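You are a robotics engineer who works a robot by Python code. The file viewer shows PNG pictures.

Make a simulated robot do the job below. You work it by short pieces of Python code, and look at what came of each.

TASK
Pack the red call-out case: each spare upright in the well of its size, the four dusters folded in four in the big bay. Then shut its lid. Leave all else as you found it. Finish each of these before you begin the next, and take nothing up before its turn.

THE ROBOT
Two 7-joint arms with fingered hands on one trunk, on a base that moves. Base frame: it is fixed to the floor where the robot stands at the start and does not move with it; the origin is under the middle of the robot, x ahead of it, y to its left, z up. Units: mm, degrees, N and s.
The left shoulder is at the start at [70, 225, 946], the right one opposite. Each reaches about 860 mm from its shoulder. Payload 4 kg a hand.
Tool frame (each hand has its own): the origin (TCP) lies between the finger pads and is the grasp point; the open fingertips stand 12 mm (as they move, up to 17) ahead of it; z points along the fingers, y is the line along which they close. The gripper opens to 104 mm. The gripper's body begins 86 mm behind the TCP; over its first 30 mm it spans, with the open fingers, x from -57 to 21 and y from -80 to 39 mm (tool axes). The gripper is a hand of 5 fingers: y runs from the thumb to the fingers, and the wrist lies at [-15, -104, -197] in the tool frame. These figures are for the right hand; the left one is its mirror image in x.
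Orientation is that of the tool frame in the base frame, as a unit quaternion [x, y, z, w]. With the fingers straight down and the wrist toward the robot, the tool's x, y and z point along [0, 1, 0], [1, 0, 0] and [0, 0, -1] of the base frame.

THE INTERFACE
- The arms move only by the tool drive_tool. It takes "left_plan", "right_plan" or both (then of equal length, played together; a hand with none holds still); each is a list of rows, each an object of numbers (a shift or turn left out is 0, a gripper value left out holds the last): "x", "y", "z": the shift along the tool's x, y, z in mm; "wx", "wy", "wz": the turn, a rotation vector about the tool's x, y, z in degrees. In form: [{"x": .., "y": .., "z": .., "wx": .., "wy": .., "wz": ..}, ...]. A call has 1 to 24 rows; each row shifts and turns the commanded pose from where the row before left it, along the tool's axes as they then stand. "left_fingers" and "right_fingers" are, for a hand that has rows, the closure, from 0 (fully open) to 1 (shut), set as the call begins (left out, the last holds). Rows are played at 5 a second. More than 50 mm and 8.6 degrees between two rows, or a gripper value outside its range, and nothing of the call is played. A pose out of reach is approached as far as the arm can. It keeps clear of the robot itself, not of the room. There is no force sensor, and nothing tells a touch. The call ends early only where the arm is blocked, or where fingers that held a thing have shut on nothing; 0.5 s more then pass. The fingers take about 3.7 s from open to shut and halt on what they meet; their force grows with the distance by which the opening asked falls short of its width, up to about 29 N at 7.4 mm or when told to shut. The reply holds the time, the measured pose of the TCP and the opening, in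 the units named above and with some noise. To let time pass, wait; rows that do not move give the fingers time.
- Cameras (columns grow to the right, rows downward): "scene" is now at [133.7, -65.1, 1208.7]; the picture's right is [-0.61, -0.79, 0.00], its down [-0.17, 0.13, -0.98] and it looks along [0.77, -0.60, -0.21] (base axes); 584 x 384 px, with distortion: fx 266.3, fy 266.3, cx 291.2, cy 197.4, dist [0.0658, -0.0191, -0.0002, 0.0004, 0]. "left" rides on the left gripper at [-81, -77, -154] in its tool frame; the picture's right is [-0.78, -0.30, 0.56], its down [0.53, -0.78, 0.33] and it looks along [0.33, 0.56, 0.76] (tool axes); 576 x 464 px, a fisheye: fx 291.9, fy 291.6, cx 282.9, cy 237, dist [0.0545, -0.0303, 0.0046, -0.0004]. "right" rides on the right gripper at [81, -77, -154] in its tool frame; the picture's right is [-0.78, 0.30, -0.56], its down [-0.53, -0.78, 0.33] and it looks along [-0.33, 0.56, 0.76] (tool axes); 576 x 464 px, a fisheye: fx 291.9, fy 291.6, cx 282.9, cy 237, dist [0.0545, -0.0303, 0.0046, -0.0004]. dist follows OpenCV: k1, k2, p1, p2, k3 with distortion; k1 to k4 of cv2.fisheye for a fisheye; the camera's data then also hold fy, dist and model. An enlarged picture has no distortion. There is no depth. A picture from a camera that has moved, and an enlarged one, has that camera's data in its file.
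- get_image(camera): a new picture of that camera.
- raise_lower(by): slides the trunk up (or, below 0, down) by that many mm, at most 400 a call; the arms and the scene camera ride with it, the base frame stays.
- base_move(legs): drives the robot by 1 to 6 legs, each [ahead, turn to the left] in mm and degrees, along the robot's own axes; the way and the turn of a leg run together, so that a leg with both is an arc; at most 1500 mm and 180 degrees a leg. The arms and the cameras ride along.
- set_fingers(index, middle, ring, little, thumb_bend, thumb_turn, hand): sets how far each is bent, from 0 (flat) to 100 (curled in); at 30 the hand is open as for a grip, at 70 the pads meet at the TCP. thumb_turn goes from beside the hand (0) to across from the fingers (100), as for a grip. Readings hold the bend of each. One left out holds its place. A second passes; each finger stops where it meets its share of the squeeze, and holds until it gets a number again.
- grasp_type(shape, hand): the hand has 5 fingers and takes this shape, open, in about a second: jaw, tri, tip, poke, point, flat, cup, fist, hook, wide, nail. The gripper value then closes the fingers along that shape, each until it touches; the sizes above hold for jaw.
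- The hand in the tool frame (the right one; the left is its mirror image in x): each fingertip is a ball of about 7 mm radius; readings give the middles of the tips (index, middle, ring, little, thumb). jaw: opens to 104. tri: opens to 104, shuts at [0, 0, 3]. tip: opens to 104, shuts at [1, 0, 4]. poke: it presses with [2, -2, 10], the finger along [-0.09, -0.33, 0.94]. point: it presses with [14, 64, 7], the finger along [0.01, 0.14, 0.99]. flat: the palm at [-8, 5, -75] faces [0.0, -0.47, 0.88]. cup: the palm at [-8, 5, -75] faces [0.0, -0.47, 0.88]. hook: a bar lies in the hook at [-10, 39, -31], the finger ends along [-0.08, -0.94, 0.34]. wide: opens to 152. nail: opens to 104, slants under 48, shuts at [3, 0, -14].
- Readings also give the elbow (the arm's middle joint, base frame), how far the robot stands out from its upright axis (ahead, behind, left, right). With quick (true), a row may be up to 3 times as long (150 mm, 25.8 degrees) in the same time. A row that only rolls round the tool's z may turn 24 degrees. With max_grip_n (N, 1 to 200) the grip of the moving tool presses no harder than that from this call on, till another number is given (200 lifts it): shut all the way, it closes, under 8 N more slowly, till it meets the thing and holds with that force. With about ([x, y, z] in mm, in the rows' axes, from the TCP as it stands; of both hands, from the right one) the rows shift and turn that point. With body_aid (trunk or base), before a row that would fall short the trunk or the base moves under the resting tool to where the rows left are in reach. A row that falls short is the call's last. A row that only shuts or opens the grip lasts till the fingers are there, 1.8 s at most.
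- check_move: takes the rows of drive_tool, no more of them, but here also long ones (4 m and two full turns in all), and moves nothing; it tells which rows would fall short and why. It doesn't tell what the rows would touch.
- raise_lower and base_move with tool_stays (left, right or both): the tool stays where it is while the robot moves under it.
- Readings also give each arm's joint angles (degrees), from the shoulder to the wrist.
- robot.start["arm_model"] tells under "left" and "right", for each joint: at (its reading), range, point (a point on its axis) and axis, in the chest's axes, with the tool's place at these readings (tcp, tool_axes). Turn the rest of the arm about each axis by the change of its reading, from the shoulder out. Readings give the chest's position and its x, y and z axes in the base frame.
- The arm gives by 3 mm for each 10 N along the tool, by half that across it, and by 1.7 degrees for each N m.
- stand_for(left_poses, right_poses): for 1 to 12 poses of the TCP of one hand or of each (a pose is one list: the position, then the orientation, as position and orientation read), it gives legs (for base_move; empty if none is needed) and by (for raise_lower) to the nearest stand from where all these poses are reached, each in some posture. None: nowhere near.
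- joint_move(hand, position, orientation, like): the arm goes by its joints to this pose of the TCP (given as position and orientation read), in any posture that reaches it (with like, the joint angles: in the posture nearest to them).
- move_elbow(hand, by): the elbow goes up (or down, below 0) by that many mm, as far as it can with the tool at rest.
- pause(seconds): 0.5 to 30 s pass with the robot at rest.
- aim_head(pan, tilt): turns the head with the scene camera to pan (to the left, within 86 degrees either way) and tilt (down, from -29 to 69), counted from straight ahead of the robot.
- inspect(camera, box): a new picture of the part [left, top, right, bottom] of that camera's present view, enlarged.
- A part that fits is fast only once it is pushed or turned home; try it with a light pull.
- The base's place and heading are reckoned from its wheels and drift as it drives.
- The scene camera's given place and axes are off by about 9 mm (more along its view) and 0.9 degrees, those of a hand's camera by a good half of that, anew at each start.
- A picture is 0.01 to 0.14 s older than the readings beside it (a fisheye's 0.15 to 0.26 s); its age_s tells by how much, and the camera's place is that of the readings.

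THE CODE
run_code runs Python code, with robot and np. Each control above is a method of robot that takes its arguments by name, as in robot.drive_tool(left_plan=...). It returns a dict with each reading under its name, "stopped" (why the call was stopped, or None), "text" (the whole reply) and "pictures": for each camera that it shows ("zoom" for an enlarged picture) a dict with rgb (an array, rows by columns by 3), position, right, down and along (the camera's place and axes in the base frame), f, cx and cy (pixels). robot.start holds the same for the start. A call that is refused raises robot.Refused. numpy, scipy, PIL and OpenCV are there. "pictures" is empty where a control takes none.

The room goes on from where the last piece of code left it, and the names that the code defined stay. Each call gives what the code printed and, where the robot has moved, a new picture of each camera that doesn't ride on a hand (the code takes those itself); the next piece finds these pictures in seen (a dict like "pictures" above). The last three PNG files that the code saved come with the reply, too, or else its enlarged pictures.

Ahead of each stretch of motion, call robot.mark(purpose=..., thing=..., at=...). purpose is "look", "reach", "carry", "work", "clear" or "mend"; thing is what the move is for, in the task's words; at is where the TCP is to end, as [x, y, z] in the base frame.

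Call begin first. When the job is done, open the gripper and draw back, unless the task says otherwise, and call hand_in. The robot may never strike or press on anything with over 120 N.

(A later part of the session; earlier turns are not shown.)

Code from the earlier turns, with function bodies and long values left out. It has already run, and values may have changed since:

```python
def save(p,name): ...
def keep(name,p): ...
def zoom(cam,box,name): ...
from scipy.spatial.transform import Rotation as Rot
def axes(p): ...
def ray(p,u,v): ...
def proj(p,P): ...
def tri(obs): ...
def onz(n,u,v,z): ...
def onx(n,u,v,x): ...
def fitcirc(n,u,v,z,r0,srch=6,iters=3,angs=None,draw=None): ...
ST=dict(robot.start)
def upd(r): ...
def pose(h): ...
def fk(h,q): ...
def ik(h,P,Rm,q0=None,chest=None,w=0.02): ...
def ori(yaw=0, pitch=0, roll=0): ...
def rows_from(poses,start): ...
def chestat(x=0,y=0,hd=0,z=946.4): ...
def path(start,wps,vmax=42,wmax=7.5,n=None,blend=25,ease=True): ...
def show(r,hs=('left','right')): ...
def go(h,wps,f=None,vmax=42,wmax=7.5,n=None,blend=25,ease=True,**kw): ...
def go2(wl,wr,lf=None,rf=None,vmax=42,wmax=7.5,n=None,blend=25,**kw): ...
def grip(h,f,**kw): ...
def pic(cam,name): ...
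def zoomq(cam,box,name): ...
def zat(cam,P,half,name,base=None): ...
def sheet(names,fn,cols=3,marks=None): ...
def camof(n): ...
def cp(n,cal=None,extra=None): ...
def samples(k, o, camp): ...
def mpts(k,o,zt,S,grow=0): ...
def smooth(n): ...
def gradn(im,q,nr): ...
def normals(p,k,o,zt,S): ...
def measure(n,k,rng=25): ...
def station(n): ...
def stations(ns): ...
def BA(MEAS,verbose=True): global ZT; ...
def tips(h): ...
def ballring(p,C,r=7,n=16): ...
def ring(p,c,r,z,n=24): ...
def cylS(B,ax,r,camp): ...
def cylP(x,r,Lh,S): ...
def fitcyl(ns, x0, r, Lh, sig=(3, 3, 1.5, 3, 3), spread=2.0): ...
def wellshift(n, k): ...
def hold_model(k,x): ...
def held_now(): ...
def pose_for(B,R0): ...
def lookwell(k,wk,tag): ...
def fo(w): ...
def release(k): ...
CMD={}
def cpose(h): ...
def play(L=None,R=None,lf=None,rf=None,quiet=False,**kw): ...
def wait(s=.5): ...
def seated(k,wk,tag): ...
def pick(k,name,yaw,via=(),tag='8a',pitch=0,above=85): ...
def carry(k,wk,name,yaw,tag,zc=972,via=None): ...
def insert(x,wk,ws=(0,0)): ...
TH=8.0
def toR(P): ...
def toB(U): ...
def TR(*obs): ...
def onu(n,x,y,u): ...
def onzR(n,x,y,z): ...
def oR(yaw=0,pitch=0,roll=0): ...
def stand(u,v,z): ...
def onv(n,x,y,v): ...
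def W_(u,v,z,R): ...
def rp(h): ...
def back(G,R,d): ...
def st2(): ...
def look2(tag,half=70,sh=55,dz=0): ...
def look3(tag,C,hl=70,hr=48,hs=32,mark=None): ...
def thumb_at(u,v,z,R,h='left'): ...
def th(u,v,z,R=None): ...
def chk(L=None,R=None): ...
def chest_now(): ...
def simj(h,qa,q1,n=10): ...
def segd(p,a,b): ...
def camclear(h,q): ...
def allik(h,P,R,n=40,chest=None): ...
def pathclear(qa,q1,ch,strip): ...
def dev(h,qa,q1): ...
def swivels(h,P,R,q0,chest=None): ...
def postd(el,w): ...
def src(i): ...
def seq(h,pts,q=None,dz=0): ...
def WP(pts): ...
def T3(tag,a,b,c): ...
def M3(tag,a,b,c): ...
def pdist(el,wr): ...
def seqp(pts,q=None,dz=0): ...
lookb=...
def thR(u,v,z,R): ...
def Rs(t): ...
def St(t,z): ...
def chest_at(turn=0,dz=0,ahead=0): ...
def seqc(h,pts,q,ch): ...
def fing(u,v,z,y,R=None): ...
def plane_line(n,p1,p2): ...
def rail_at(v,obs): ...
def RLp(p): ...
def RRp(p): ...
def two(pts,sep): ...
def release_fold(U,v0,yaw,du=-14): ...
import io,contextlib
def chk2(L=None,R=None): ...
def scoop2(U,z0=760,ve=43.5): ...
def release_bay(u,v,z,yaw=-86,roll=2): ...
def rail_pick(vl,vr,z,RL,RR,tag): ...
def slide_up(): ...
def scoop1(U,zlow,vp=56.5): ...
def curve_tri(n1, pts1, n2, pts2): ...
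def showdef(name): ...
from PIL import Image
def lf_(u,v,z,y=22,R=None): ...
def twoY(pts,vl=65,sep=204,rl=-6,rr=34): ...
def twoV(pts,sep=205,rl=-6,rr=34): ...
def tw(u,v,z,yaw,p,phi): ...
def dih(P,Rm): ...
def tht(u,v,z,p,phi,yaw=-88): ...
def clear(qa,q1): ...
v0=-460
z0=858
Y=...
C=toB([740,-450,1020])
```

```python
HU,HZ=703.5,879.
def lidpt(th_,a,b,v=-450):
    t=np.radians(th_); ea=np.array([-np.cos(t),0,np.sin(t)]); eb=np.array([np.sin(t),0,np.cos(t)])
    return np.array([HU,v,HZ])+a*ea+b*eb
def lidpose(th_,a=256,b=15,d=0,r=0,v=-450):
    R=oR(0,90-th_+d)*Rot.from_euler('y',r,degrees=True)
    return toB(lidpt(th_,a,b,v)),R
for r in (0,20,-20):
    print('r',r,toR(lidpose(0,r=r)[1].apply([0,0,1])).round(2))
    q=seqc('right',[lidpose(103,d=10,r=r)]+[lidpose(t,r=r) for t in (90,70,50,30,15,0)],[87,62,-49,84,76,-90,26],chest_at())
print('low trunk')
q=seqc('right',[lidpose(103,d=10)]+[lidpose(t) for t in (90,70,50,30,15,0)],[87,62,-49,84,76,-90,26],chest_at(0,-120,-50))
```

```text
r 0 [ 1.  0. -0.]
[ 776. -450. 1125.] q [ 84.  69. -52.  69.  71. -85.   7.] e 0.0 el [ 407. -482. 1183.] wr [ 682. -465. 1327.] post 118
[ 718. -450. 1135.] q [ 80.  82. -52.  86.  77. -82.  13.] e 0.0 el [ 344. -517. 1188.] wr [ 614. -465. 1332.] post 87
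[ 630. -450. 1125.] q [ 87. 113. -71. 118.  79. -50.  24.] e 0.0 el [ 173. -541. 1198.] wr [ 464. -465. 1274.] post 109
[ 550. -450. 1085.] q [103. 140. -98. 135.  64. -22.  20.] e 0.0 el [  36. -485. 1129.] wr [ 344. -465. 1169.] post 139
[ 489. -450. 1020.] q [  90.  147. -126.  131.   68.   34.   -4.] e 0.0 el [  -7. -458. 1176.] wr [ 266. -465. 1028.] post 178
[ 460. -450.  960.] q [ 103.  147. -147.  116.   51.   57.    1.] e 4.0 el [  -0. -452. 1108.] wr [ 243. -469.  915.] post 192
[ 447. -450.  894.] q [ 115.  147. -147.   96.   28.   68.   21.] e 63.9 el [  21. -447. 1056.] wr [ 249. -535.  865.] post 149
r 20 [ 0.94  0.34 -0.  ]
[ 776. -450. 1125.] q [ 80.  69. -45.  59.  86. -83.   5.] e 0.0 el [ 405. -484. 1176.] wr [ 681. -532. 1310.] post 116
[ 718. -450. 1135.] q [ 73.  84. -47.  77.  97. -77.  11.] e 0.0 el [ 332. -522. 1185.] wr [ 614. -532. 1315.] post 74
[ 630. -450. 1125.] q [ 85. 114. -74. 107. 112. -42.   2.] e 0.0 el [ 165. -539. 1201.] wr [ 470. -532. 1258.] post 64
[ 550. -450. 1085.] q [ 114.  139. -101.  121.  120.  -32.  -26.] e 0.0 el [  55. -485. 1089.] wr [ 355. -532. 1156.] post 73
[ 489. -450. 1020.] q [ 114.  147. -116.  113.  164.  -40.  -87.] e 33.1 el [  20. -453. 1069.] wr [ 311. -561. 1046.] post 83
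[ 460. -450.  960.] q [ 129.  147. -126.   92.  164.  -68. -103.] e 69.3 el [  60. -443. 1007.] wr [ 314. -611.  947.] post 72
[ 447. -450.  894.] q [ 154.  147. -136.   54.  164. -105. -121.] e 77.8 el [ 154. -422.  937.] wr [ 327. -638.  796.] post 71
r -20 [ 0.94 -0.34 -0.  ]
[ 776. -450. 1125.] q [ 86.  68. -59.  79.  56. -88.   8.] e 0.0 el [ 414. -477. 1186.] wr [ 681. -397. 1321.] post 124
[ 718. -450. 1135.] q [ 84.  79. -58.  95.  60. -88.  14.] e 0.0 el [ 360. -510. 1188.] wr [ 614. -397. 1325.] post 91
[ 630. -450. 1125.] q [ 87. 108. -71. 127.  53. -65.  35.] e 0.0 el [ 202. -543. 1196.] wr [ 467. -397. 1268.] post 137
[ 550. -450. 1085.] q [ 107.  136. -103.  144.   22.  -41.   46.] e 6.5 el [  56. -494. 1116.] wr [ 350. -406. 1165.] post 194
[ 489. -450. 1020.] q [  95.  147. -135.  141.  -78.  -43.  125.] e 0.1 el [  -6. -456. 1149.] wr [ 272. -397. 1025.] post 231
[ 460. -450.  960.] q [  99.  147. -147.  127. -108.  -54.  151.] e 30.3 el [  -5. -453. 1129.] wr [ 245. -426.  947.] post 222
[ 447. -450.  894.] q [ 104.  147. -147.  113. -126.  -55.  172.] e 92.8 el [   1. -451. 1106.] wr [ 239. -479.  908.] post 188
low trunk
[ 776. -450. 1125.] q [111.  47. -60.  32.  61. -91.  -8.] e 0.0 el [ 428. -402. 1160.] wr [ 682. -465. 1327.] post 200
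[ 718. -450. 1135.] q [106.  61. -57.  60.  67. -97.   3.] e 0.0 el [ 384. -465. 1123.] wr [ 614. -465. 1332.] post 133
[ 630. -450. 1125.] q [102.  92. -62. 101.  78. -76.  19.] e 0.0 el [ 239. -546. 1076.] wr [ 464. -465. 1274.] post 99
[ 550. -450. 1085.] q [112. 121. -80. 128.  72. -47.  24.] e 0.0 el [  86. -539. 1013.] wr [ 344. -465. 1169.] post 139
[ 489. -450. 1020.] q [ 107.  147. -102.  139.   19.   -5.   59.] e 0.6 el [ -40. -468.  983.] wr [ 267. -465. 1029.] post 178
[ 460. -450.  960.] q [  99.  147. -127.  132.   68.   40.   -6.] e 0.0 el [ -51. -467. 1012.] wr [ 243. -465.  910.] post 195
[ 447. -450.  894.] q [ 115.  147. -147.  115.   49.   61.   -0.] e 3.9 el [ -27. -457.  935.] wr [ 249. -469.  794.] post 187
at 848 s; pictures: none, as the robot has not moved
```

```python
pre=WP([(610,-440,990,-55,-15,2),(640,-420,1130,-15,-4,0),(700,-445,1185,0,0,0),(770,-450,1170,0,-3,0)])
def arc(ths,d0=10,d1=0,r=0):
    return [lidpose(t,d=np.interp(t,[0,90,103],[d1,0,d0]),r=r) for t in ths]
ths=[103,95,87,79,71,63,55,47,39,31,23,15,8,0]
for d1 in (0,-8):
  for r in (0,-12):
    f=io.StringIO()
    with contextlib.redirect_stdout(f): ok=chk(None,pre+arc(ths,d1=d1,r=r))
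    print(d1,r,f.getvalue()[:330])
print('backwards from a low elbow')
for dz,ah in((0,0),(60,0),(0,-60)):
    print(dz,ah); q=seqc('right',arc([0,15,30,45,60,75,90,103]),[-45,25,30,90,0,60,0],chest_at(0,dz,ah))
```

```text
0 0 right hand would fall short: row 16 (row 16: the arm would meet the robot's body; short by 12.0 mm and 3.0 degrees; another posture of the arm reaches the last pose; with body_aid the robot looks for a place from which the rows are in reach)

0 -12 right hand would fall short: row 16, 17, 18 (row 16: joint 2, 3 at its end (1 is at the shoulder); short by 23.0 mm and 5.0 degrees; another posture of the arm reaches the last pose; with body_aid the robot looks for a place from which the rows are in reach)

-8 0 right hand would fall short: row 16 (row 16: the arm would meet the robot's body; short by 5.0 mm and 1.0 degrees; another posture of the arm reaches the last pose; with body_aid the robot looks for a place from which the rows are in reach)

-8 -12 right hand would fall short: row 16, 17, 18 (row 16: joint 2, 3 at its end (1 is at the shoulder); short by 9.0 mm and 2.0 degrees; another posture of the arm reaches the last pose; with body_aid the robot looks for a place from which the rows are in reach)

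backwards from a low elbow
0 0
[ 447. -450.  894.] q [-48.  15.  31.  93.  20.  71.  20.] e 0.0 el [  17. -354.  962.] wr [ 250. -465.  790.] post 189
[ 460. -450.  960.] q [-63.  16.  41. 116.  24.  45.  22.] e 0.0 el [ -29. -371. 1029.] wr [ 243. -465.  910.] post 195
[ 489. -450. 1020.] q [-66.  18.  57. 131.   4.  15.  53.] e 0.0 el [ -33. -384. 1050.] wr [ 266. -465. 1028.] post 178
[ 533. -450. 1071.] q [ -45.   27.   74.  136. -105.   41.  171.] e 0.1 el [  57. -416.  978.] wr [ 320. -465. 1136.] post 148
[ 588. -450. 1108.] q [  10.   36.   61.  128. -126.   98.  172.] e 0.0 el [ 310. -406.  935.] wr [ 399. -465. 1227.] post 134
[ 652. -450. 1130.] q [  34.   43.   39.  111. -140.  113.  172.] e 0.0 el [ 405. -412. 1002.] wr [ 500. -465. 1294.] post 172
[ 718. -450. 1135.] q [  55.   46.   16.   86. -148.  115.  171.] e 0.0 el [ 456. -409. 1071.] wr [ 614. -465. 1332.] post 202
[ 776. -450. 1125.] q [  65.   44.    7.   69. -153.  107.  168.] e 0.0 el [ 481. -391. 1102.] wr [ 682. -465. 1327.] post 228
60 0
[ 447. -450.  894.] q [-41.  16.  28.  78.  16.  79.  21.] e 0.0 el [  48. -348.  995.] wr [ 250. -465.  790.] post 189
[ 460. -450.  960.] q [-57.  16.  35. 105.  20.  51.  21.] e 0.0 el [ -11. -366. 1059.] wr [ 243. -465.  910.] post 195
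[ 489. -450. 1020.] q [-66.  20.  47. 124.  23.  23.  28.] e 0.0 el [ -25. -395. 1110.] wr [ 266. -465. 1028.] post 178
[ 533. -450. 1071.] q [-66.  30.  63. 133.  69. -12.  -4.] e 0.1 el [  10. -443. 1125.] wr [ 320. -465. 1136.] post 148
[ 588. -450. 1108.] q [-63.  50.  74. 129.  62. -39.  19.] e 0.0 el [ 101. -509. 1152.] wr [ 399. -465. 1227.] post 130
[ 652. -450. 1130.] q [-63.  72.  79. 114.  71. -58.  21.] e 0.0 el [ 212. -541. 1205.] wr [ 500. -465. 1294.] post 99
[ 718. -450. 1135.] q [-64.  93.  77.  90.  82. -68.  16.] e 0.0 el [ 319. -527. 1259.] wr [ 614. -465. 1332.] post 83
[ 776. -450. 1125.] q [-66. 105.  73.  74.  88. -64.  11.] e 0.0 el [ 376. -499. 1283.] wr [ 682. -465. 1327.] post 99
0 -60
[ 447. -450.  894.] q [-40.  17.  29.  92.  19.  65.  18.] e 0.0 el [  -6. -370.  937.] wr [ 250. -465.  790.] post 189
[ 460. -450.  960.] q [-53.  19.  39. 116.  23.  36.  19.] e 0.0 el [ -49. -392.  988.] wr [ 243. -465.  910.] post 195
[ 489. -450. 1020.] q [-59.  27.  52. 130.  30.   5.  26.] e 0.0 el [ -43. -436. 1028.] wr [ 266. -465. 1028.] post 178
[ 533. -450. 1071.] q [-65.  45.  70. 133.  42. -21.  33.] e 0.0 el [  16. -508. 1088.] wr [ 320. -465. 1136.] post 148
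[ 588. -450. 1108.] q [-66.  65.  82. 122.  62. -45.  28.] e 0.0 el [ 115. -549. 1135.] wr [ 399. -465. 1227.] post 123
[ 652. -450. 1130.] q [-64.  86.  85. 102.  74. -62.  22.] e 0.0 el [ 222. -549. 1183.] wr [ 500. -465. 1294.] post 94
[ 718. -450. 1135.] q [-66. 107.  84.  74.  84. -73.  12.] e 0.0 el [ 323. -507. 1231.] wr [ 614. -465. 1332.] post 99
[ 776. -450. 1125.] q [-66. 120.  76.  51.  93. -69.   3.] e 0.0 el [ 379. -459. 1256.] wr [ 682. -465. 1327.] post 139
at 848 s; pictures: scene
```

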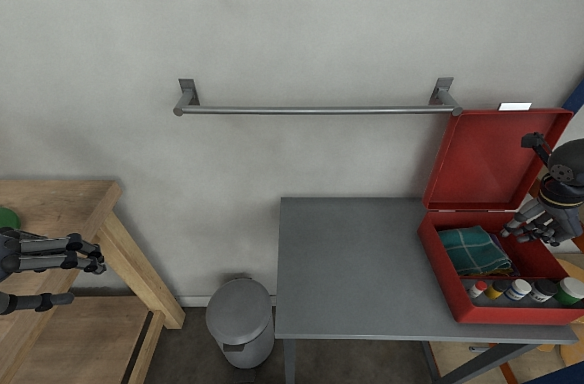

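```python
hd=chest_now()[1][:,0]
ths=[103,96,88,80,72,64,56,48,40,33,26,20,15,10,5,0]
for bk in (0,50,90):
  for dz in (-60,0,50,100,160):
    sh=hd*bk-np.array([0,0,dz])
    X=[(P+sh,R) for P,R in pre+arc(ths)]
    f=io.StringIO()
    with contextlib.redirect_stdout(f): ok=chk(None,X)
    print(bk,dz,f.getvalue()[:150].strip())
```

```text
0 -60 every row is in reach
0 0 right hand would fall short: row 17 (row 17: the arm would meet the robot's body; short by 14.0 mm and 3.0 degrees; another posture of the arm reaches
0 50 right hand would fall short: row 17 (row 17: the arm would meet the robot's body; short by 10.0 mm and 2.0 degrees; another posture of the arm reaches
0 100 every row is in reach
0 160 every row is in reach
50 -60 every row is in reach
50 0 every row is in reach
50 50 every row is in reach
50 100 every row is in reach
50 160 right hand would fall short: row 20 (row 20: joint 6, 7 at its end (1 is at the shoulder); short by 24.0 mm and 5.0 degrees; another posture of the ar
90 -60 right hand would fall short: row 4 (row 4: the arm is stretched; short by 5.0 mm and 0.0 degrees; another posture of the arm reaches the last pose; wi
90 0 every row is in reach
90 50 every row is in reach
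90 100 every row is in reach
90 160 every row is in reach
at 848 s; pictures: scene
```

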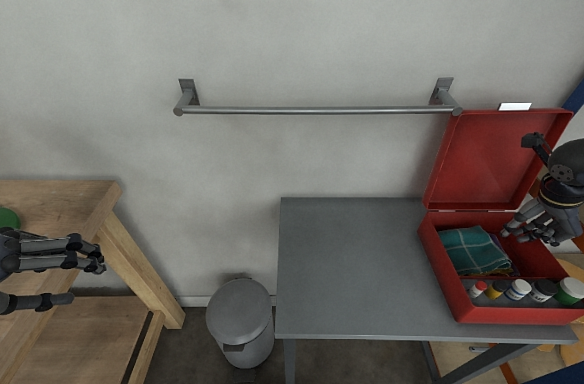

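```python
robot.mark(purpose='reach',thing='lid of the red call-out case',at=lidpose(103)[0].round().tolist())
w=WP([(610,-445,985,-62,-15,2),(640,-425,1090,-25,-6,0)])
if chk(None,w):
    go('right',w,vmax=40,wmax=8,f=fo(30))
    r=upd(robot.base_move(legs=[[-80,0]])); CMD.clear(); show(r); print(toR(ST['chest position']))
    w=WP([(640,-446,1175,-6,0,0),(735,-450,1185,0,0,0)])
    if chk(None,w+[lidpose(103,a=290,d=10)]+arc(ths)):
        go('right',w,vmax=36,wmax=8); wait(); st2()
        C=toB([768,-450,1120])
        zat('right',C,75,'r53');zat('scene',C,16,'s53');zat('left',C,18,'l53'); zat('right',toB([703,-450,880]),90,'r54');zat('scene',toB([703,-450,880]),36,'s54');zat('left',toB([703,-400,880]),24,'l54')
        sheet(['r53','s53','l53','r54','s54','l54'],'a.png',3)
```

```text
every row is in reach
right [692.8, -332.7, 1091.2] w 29.1 q [65.1, 91.4, -45.1, 108.1, 72.1, -90.0, 51.0] el [367.0, -487.0, 1196.0]
left [299.0, 319.3, 1058.1] w 46.0 q [-13.9, 58.7, 27.8, 130.2, -60.6, 61.2, 136.7] el [-106.0, 476.0, 1023.0]
right [619.1, -358.6, 1090.1] w 29.9 q [65.1, 91.4, -45.1, 108.1, 72.1, -89.9, 51.2] el [292.0, -515.0, 1196.0]
[  22.88  -24.02 1185.8 ]
every row is in reach
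right [789.5, -344.1, 1185.6] w 29.9 q [88.9, 56.9, -40.6, 57.4, 57.8, -91.6, 0.6] el [440.0, -396.0, 1197.0]
left [ 339.5  274.2 1058.6] w 46.0 [[-8.8, 30.4, 3.5], [9.0, 30.8, 4.5], [0.3, -32.1, 2.7]]
right [ 733.7 -450.7 1185.5] w 29.9 [[8.7, 21.6, 3.2], [-7.9, 22.0, 3.7], [-0.2, -23.0, 3.0]]
at 855 s; pictures: scene, a.png
```

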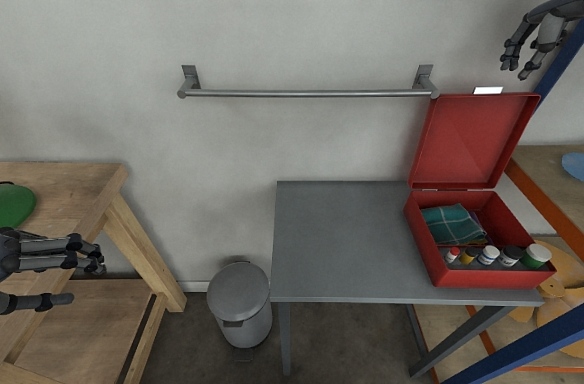

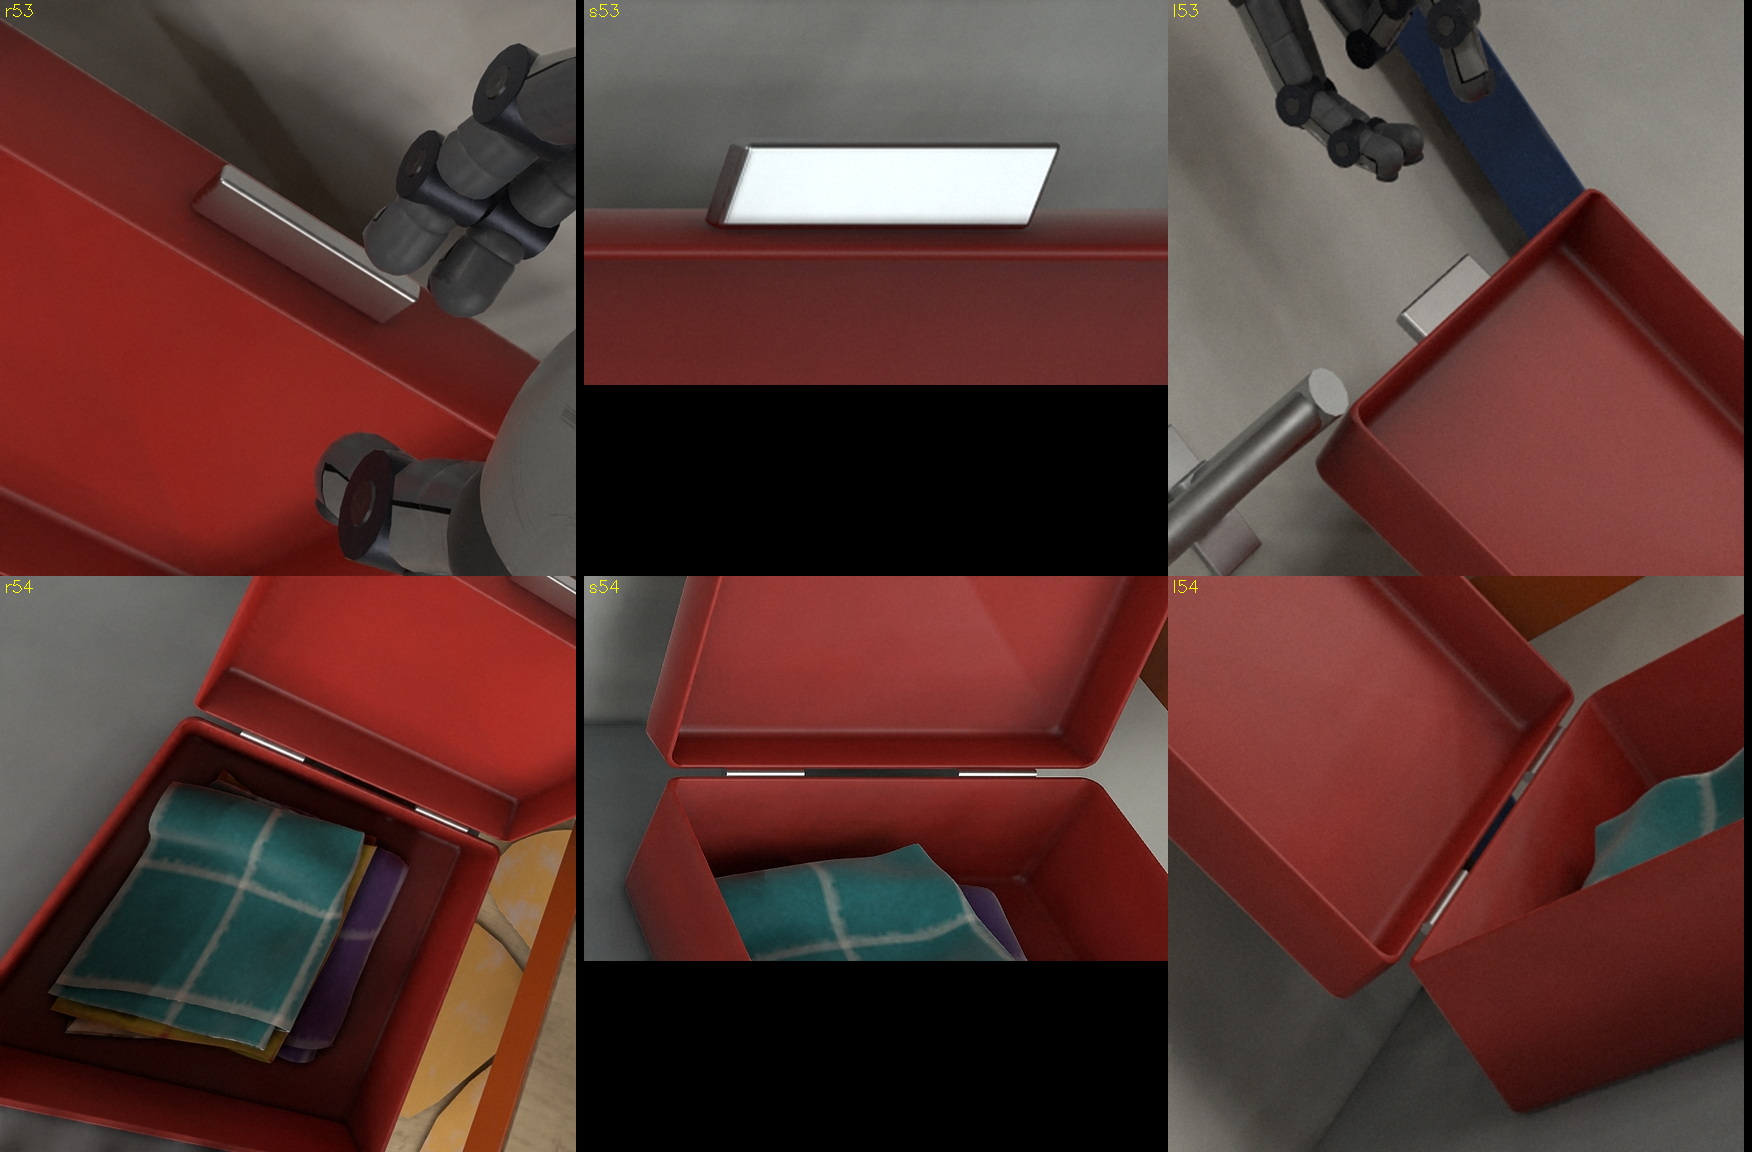

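```python
def T(r=None,s=None,l=None,tag='53'):
    o=[(n+tag,*p) for n,p in zip('rsl',(r,s,l)) if p]; P,e=TR(*o); return P,e
pts={'tab top left front':((221,179),(749-584,147),(1404-1168,314)),
'tab top right front':((416,302),(1059-584,146),(1470-1168,254)),
'tab base left front':((194,209),(722-584,227),(1426-1168,336)),
'tab base right front':((383,322),(1028-584,227),(1490-1168,277)),
'tab top left back':((227,165),(730-584,145),(1397-1168,321))}
for k,v in pts.items(): print(k,T(*v),T(v[0],v[1]))
for k,v in {'h1a':((240,733-576),(727-584,773-576),(1429-1168,925-576)),'h1b':((304,761-576),(804-584,773-576),(1467-1168,872-576)),'h2a':((415,809-576),(959-584,773-576),(1531-1168,771-576)),'h2b':((468,831-576),(1036-584,773-576),(1560-1168,727-576))}.items(): print(k,T(*v,tag='54'),T(v[0],v[1],tag='54'))
# lid front wall edges: intersect planes from right and scene cameras
def line(n1,p1,n2,p2):
    out=[]
    for v in(-420,-480):
        # planes through camera and the two image points
        ns=[];ds=[]
        for n,p in((n1,p1),(n2,p2)):
            o,d1=ray(cp(n),*p[0]);_,d2=ray(cp(n),*p[1]); nn=Rot.from_euler('z',-TH,degrees=True).apply(np.cross(d1,d2)); ns.append(nn); ds.append(nn@toR(o))
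        A=np.array(ns); x=np.linalg.solve(A[:,[0,2]],np.array(ds)-A[:,1]*v); out.append([x[0].round(1),v,x[1].round(1)])
    return np.array(out)
print('rim edge',line('r53',[(0,144),(495,441)],'s53',[(0,252),(583,252)]).tolist())
print('back edge',line('r53',[(0,18),(540,362)],'s53',[(0,209),(583,209)]).tolist())
print('finger tips check',T((398,243),None,(1385-1168,158)),toR(tips('right'))[0].round(1))
```

```text
tab top left front (array([ 772.6, -416.2, 1131. ]), [0.7, 0.4, 1.1]) (array([ 773.2, -416. , 1131. ]), [0.1, 0.1])
tab top right front (array([ 772.6, -474.8, 1131.2]), [0.5, 0.8, 1.2]) (array([ 773.3, -474.5, 1131.3]), [0.2, 0.2])
tab base left front (array([ 769.2, -416.1, 1118. ]), [0.5, 0.9, 0.7]) (array([ 770.4, -416.6, 1116.7]), [0.2, 0.2])
tab base right front (array([ 769.7, -474.2, 1118. ]), [0.5, 0.8, 0.7]) (array([ 771.1, -475. , 1116.6]), [0.0, 0.0])
tab top left back (array([ 777. , -415.7, 1130.1]), [0.7, 0.9, 1.1]) (array([ 778.6, -416. , 1129. ]), [0.1, 0.1])
h1a (array([ 704.3, -365.7,  879.9]), [0.7, 0.2, 0.9]) (array([ 704.7, -365.4,  880. ]), [0.2, 0.2])
h1b (array([ 704.6, -406.4,  879.3]), [0.4, 1.0, 1.3]) (array([ 705.1, -406.2,  879.5]), [0.4, 0.4])
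h2a (array([ 704.3, -485.2,  880.9]), [0.8, 0.5, 1.3]) (array([ 705.1, -485.3,  880.3]), [0.1, 0.1])
h2b (array([ 705.6, -526.1,  880.2]), [0.4, 0.7, 0.7]) (array([ 706.2, -526.4,  879.4]), [0.4, 0.4])
rim edge [[758.4, -420.0, 1117.4], [757.9, -480.0, 1117.8]]
back edge [[789.0, -420.0, 1111.8], [789.0, -480.0, 1112.0]]
finger tips check (array([ 754.5, -441.2, 1180.7]), [0.1, 0.1]) [ 755.3 -442.  1182.4]
at 855 s; pictures: none, as the robot has not moved
```

```python
HU,HZ=706.,877.5; VT=-445.5; T0=102.3
def LP(t,a=260.3,b=15.2,d=None):
    if d is None: d=float(np.interp(t,[85,T0],[0,8]))
    return lidpose(t,a=a,b=b,d=d,v=VT)
G=LP(T0,a=261.5); print(toR(G[0]))
w=[W_(768,VT,1168,oR(0,-2,0)),(G[0]+[0,0,22],G[1]),G]
ths=list(np.linspace(98,0,18))
if chk(None,w+[LP(t) for t in ths]):
    go('right',w,vmax=12,blend=8,f=fo(18)); wait(); st2()
    C=toB([775,VT,1125]); zat('right',C,50,'r55');zat('scene',C,14,'s55');zat('left',C,14,'l55'); sheet(['r55','s55','l55'],'b.png',3)
    im=np.array(Image.open('b.png')).astype(float); Image.fromarray((255*(im/255)**.7).astype('uint8')).save('b.png')
```

```text
[ 776.56 -445.5  1129.76]
every row is in reach
right [830.8, -332.8, 1129.8] w 18.5 q [89.8, 48.4, -42.8, 40.3, 53.9, -85.6, -5.4] el [465.0, -353.0, 1200.0]
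left [ 339.5  274.3 1058.5] w 46.0 [[-8.8, 30.4, 3.5], [9.0, 30.8, 4.5], [0.3, -32.1, 2.7]]
right [ 776.5 -445.1 1129.9] w 18.5 [[9.4, 16.0, 4.6], [-7.8, 16.1, 4.3], [0.0, -17.2, 2.4]]
at 857 s; pictures: scene, b.png
```

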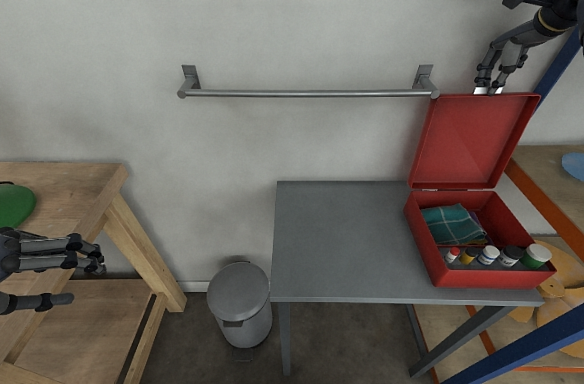

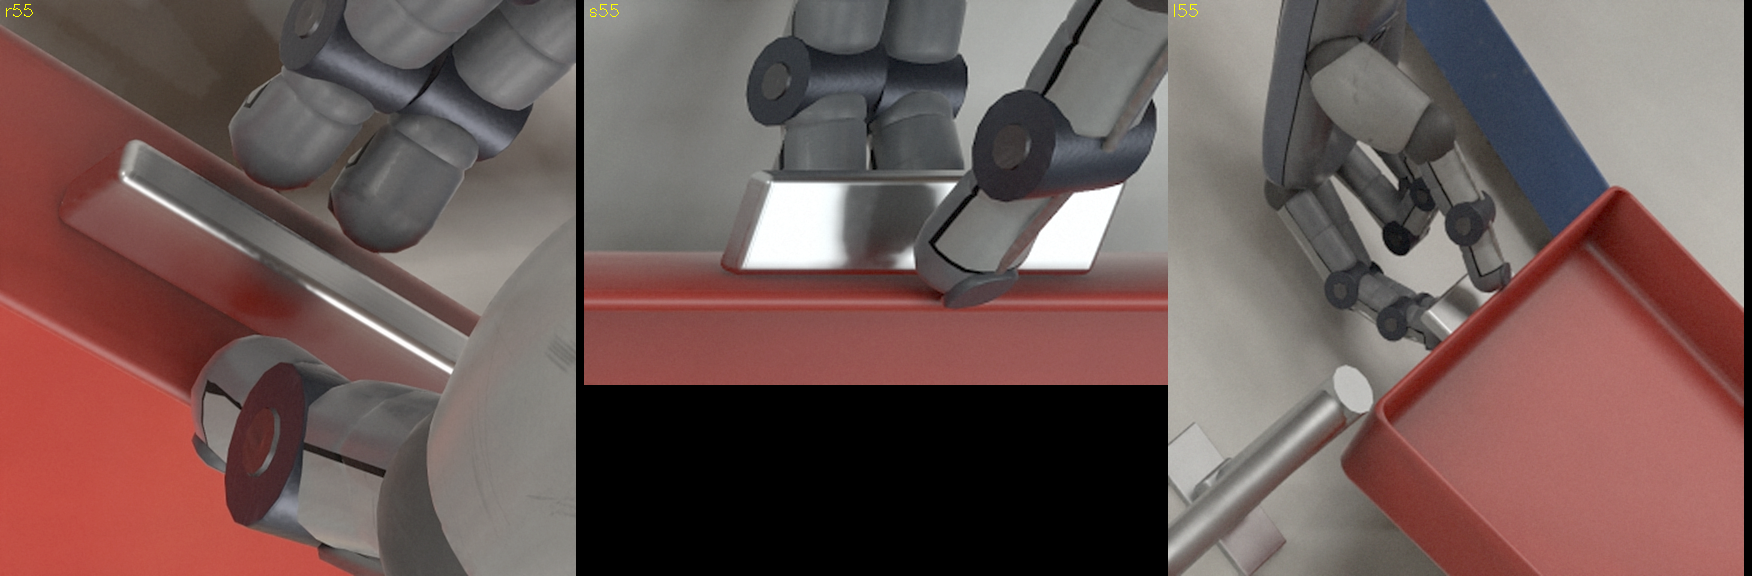

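```python
play(R=[G,LP(T0,a=261),LP(T0,a=260.5),LP(T0),LP(T0)],rf=1,max_grip_n=7); wait(); st2()
C=toB([775,VT,1125]); zat('right',C,50,'r56');zat('scene',C,14,'s56');zat('left',C,14,'l56')
robot.mark(purpose='work',thing='lid of the red call-out case',at=LP(0)[0].round().tolist())
r=play(R=[LP(t) for t in(101.3,99.5,97,94,90.5,87,83.5,80,77,75)]); wait(); st2()
C=pose('right')[0]; zat('right',C,50,'r57');zat('scene',C,14,'s57');zat('left',C,14,'l57'); sheet(['r56','s56','l56','r57','s57','l57'],'b.png',3)
im=np.array(Image.open('b.png')).astype(float); Image.fromarray((255*(im/255)**.7).astype('uint8')).save('b.png'); print(toR(LP(75)[0]))
```

```text
right [830.3, -332.9, 1129.5] w 7.3 q [89.8, 48.4, -42.7, 40.1, 54.0, -85.7, -5.5] el [465.0, -353.0, 1200.0]
left [ 339.2  274.8 1058.5] w 46.0 [[-8.8, 30.4, 3.5], [9.0, 30.8, 4.5], [0.3, -32.1, 2.7]]
right [ 776.  -445.4 1129.5] w 7.0 [[8.7, 6.9, 2.8], [-8.0, 7.3, 4.5], [0.1, -14.7, 3.5]]
right [708.5, -351.1, 1133.0] w 3.4 q [55.2, 91.0, -36.4, 99.2, 74.6, -59.7, 23.0] el [294.0, -514.0, 1196.0]
left [ 338.9  274.8 1058.5] w 46.0 [[-8.8, 30.4, 3.5], [9.0, 30.8, 4.5], [0.3, -32.1, 2.7]]
right [ 652.7 -446.3 1132.9] w 3.9 [[8.4, 5.2, 3.0], [-9.3, 4.0, 4.3], [0.5, -11.5, 3.0]]
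[ 653.31 -445.5  1132.86]
at 863 s; pictures: scene, b.png
```

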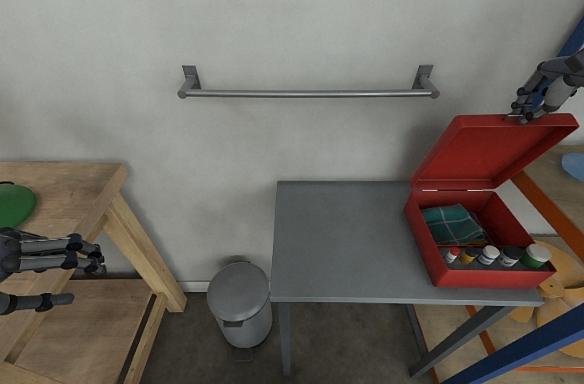

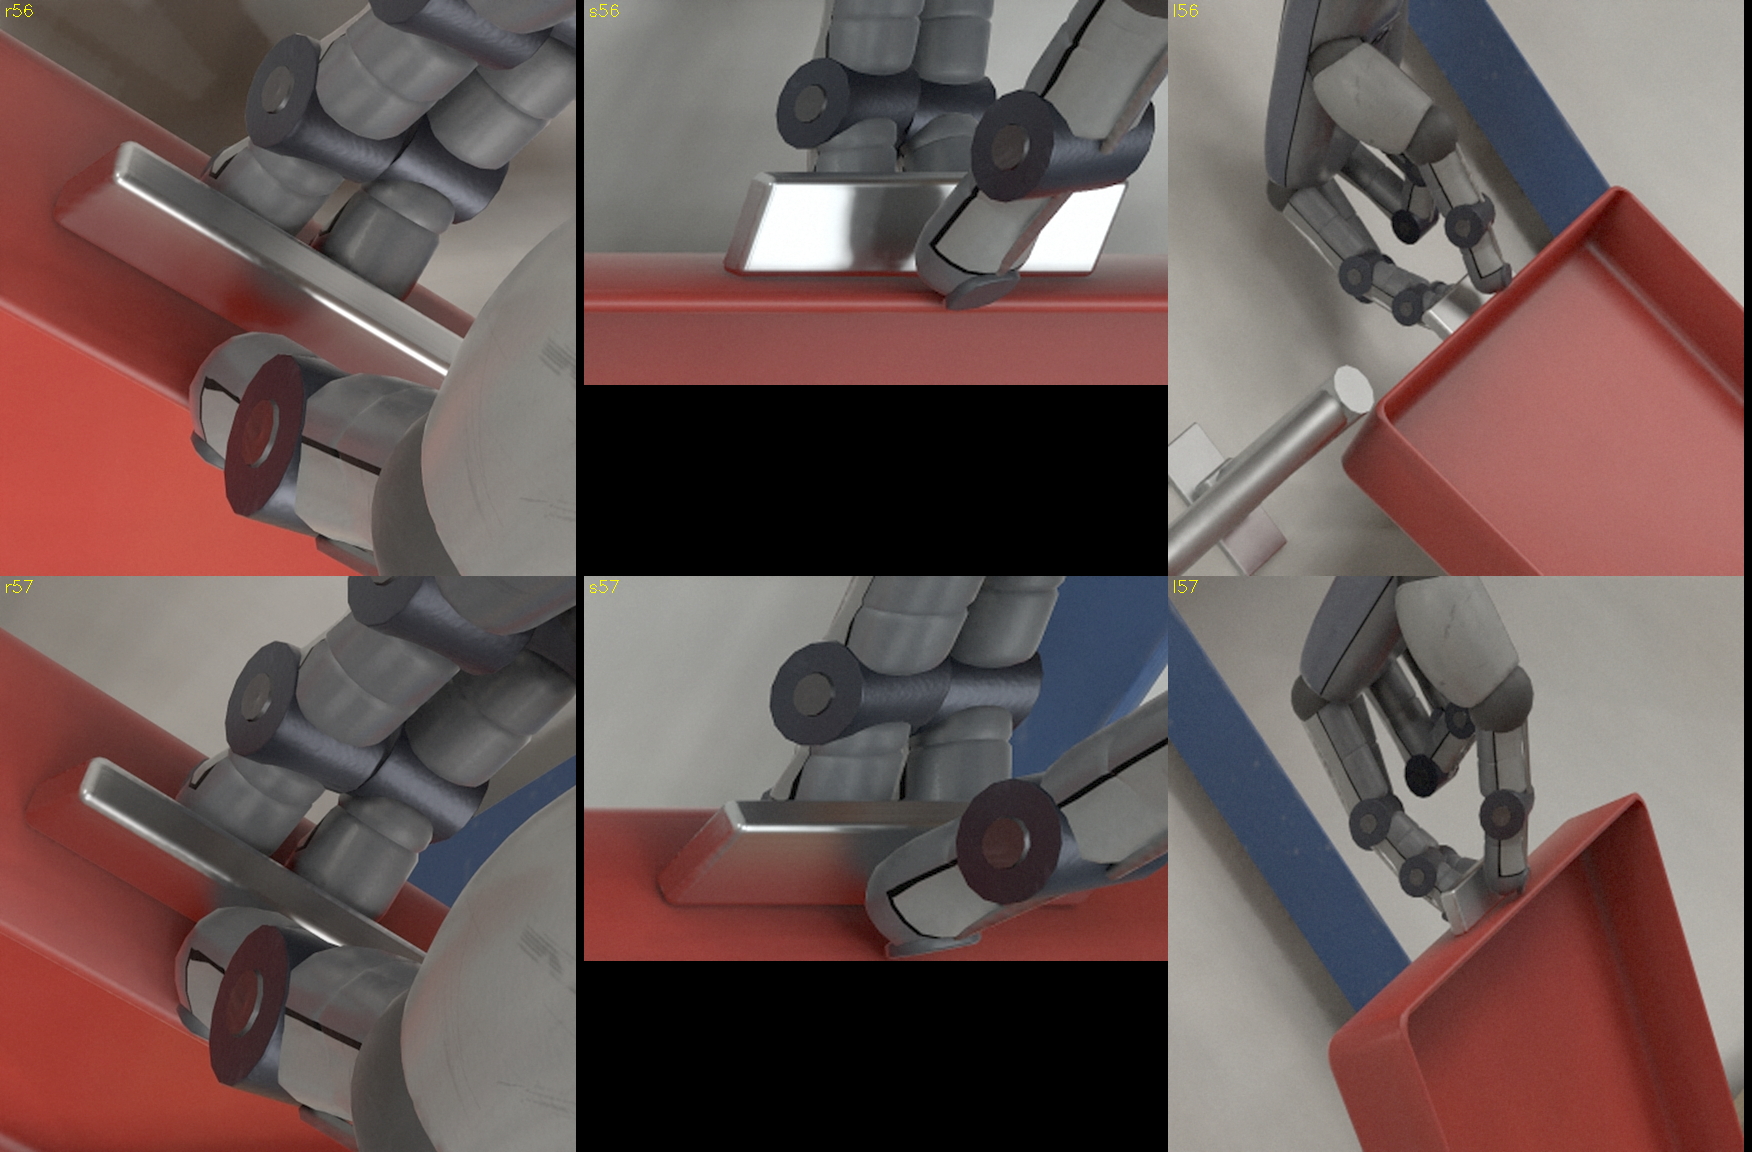

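```python
ths=[73,69.5,65.5,61.5,57.5,53.5,49.5,45.5,41.5,37.5,33.5,29.5,25.5,21.5,18,15,12,9.5,7.5,6]
X=[LP(t) for t in ths]
if chk(None,X+[LP(3),LP(0)]):
    r=play(R=X); wait(); st2(); print(toR(LP(6)[0]),toR(np.array(ST['right_elbow'])))
    C=pose('right')[0]; zat('right',C,70,'r58');zat('scene',C,36,'s58');zat('left',C,24,'l58'); sheet(['r58','s58','l58'],'b.png',3)
    im=np.array(Image.open('b.png')).astype(float); Image.fromarray((255*(im/255)**.7).astype('uint8')).save('b.png')
```

```text
every row is in reach
right [508.7, -378.2, 916.9] w 2.9 q [14.8, 83.4, -96.3, 101.8, 93.9, 115.6, -21.7] el [291.0, -510.0, 1130.0]
left [ 340.3  273.9 1058.7] w 46.0 [[-8.8, 30.4, 3.5], [9.0, 30.8, 4.5], [0.3, -32.1, 2.7]]
right [ 451.  -445.2  916.9] w 2.9 [[8.1, 5.5, 3.8], [-8.1, 5.3, 4.1], [0.5, -11.5, 3.0]]
[ 448.71 -445.5   919.83] [ 217.19 -545.54 1130.  ]
at 870 s; pictures: scene, b.png
```

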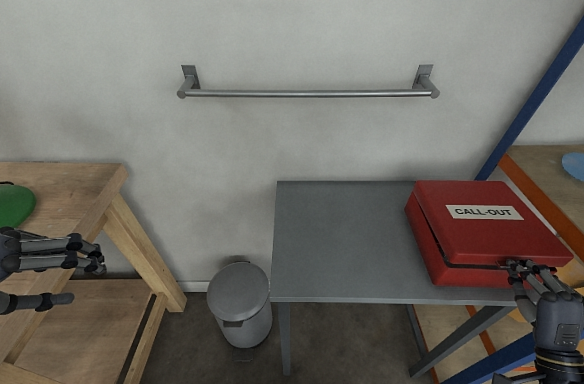

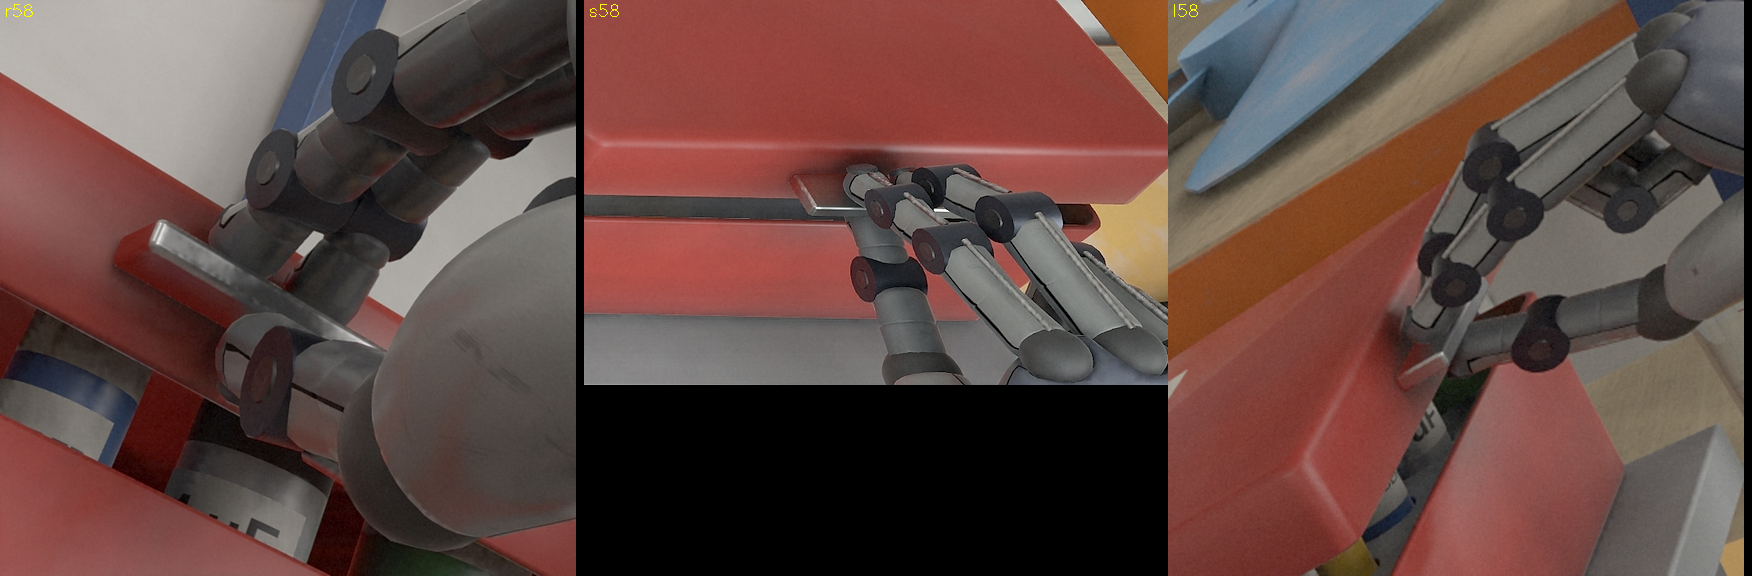

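```python
p,R=pose('right'); print(toR(R.apply([0,0,1])).round(3))
X=[LP(t,a=a,d=d) for t,a,d in[(4.6,260,-3),(3.6,261,-4),(2.6,261.5,-5),(1.7,262,-5),(0.9,262,-5),(0.3,262,-5),(-0.1,262,-5)]]
print([toR(x[0]).round(1).tolist() for x in X])
if chk(None,X):
    r=play(R=X); wait(); st2()
    C=pose('right')[0]; zat('right',C,70,'r59');zat('scene',C,36,'s59');zat('left',C+[30,60,0],30,'l59'); sheet(['r59','s59','l59'],'b.png',3)
    im=np.array(Image.open('b.png')).astype(float); Image.fromarray((255*(im/255)**.7).astype('uint8')).save('b.png')
```

```text
[ 0.99 -0.   -0.1 ]
[[448.1, -445.5, 913.5], [446.5, -445.5, 909.1], [445.5, -445.5, 904.5], [444.6, -445.5, 900.5], [444.3, -445.5, 896.8], [444.1, -445.5, 894.1], [444.0, -445.5, 892.2]]
every row is in reach
right [499.3, -380.3, 896.3] w 1.8 q [-0.4, 79.6, -81.0, 96.9, 91.4, 115.5, -21.0] el [280.0, -509.0, 1107.0]
left [ 338.6  274.7 1058.5] w 46.0 [[-8.8, 30.4, 3.5], [9.0, 30.8, 4.5], [0.3, -32.1, 2.7]]
right [ 440.7 -446.   896.5] w 0.0 [[8.1, 7.1, 4.7], [-6.6, 6.6, 5.9], [1.1, -4.5, 1.1]]
at 873 s; pictures: scene, b.png
```

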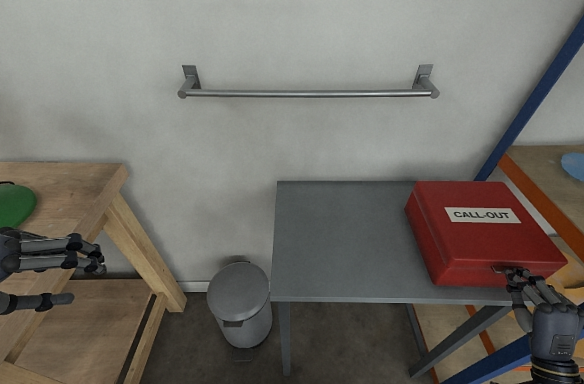

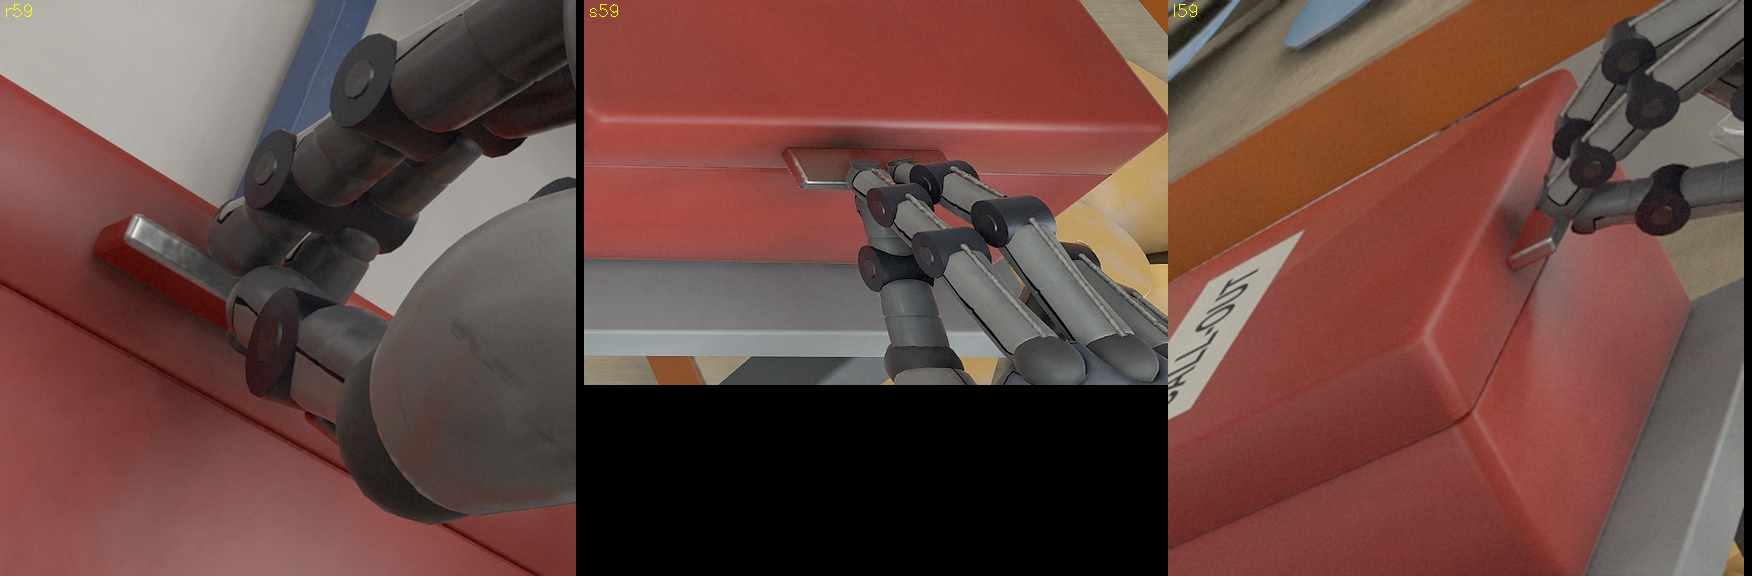

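```python
zat('right',toB([461,-400,877]),22,'r60');zat('scene',toB([465,-345,877]),11,'s60');zat('scene',toB([680,-337,877]),11,'s61');zat('left',toB([465,-337,877]),10,'l60');zat('left',toB([690,-337,877]),10,'l61');zat('right',toB([461,-345,877]),30,'r61')
sheet(['r60','s60','l60','r61','s61','l61'],'b.png',3)
im=np.array(Image.open('b.png')).astype(float); Image.fromarray((255*(im/255)**.7).astype('uint8')).save('b.png')
```

```text
at 873 s; pictures: b.png
```

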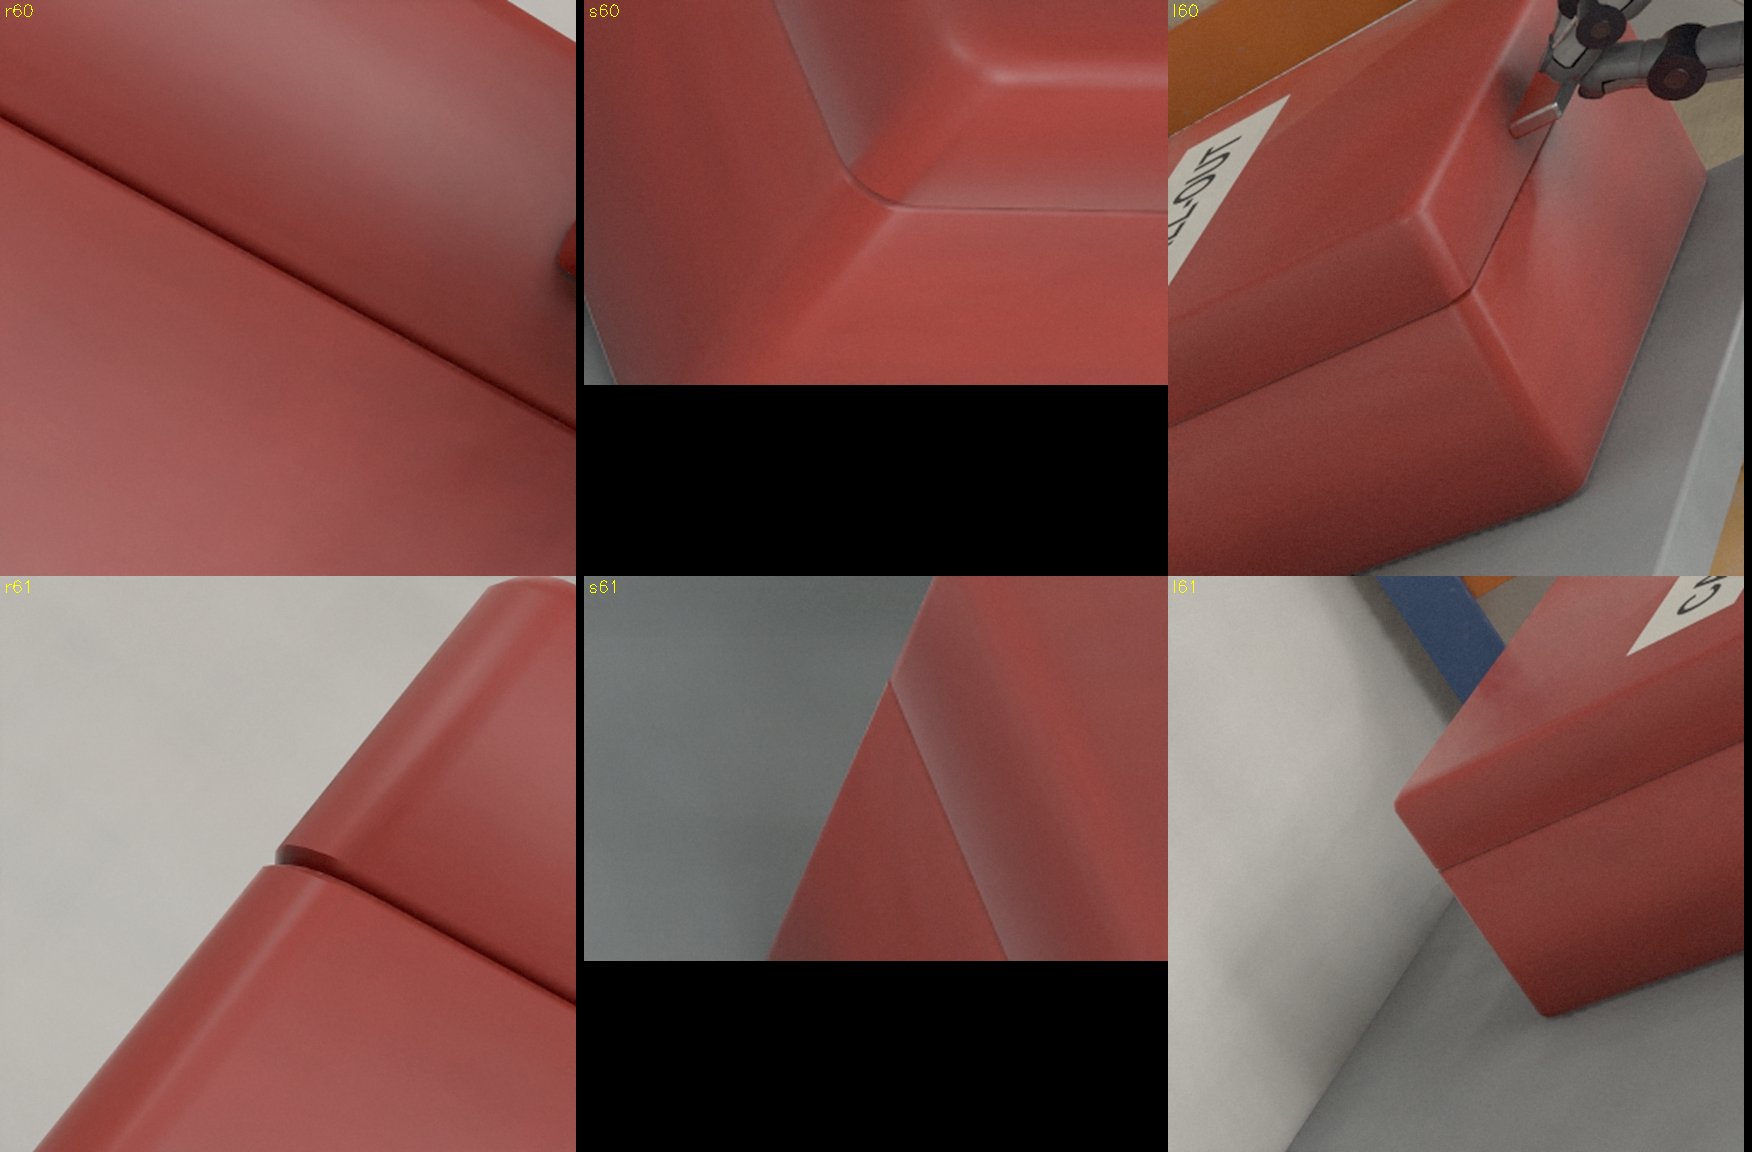

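```python
w=WP([(422,-446,902,0,80,0),(385,-435,940,0,62,0),(375,-410,1000,0,42,0)])
robot.mark(purpose='clear',thing='lid of the red call-out case',at=w[-1][0].round().tolist())
X=path(pose('right'),w,vmax=24,wmax=7,blend=12)
if chk(None,X):
    play(R=X,rf=fo(70)); wait(1); st2()
    zat('scene',toB([600,-400,860]),75,'s62');zat('left',toB([580,-440,860]),60,'l62');pic('right','r62'); sheet(['s62','l62','r62'],'b.png',3)
    print('front left seam corner',toR(T3(('s60',868-584,198),('l60',1463-1168,294))[0]).round())
```

```text
right hand would fall short: row 8 (row 8: joint 4 at its end (1 is at the shoulder); short by 8.0 mm and 2.0 degrees; the last pose is in reach with the trunk moved by 50.0 mm; with body_aid the robot looks for a place from which the rows are in reach)
at 873 s; pictures: scene
```

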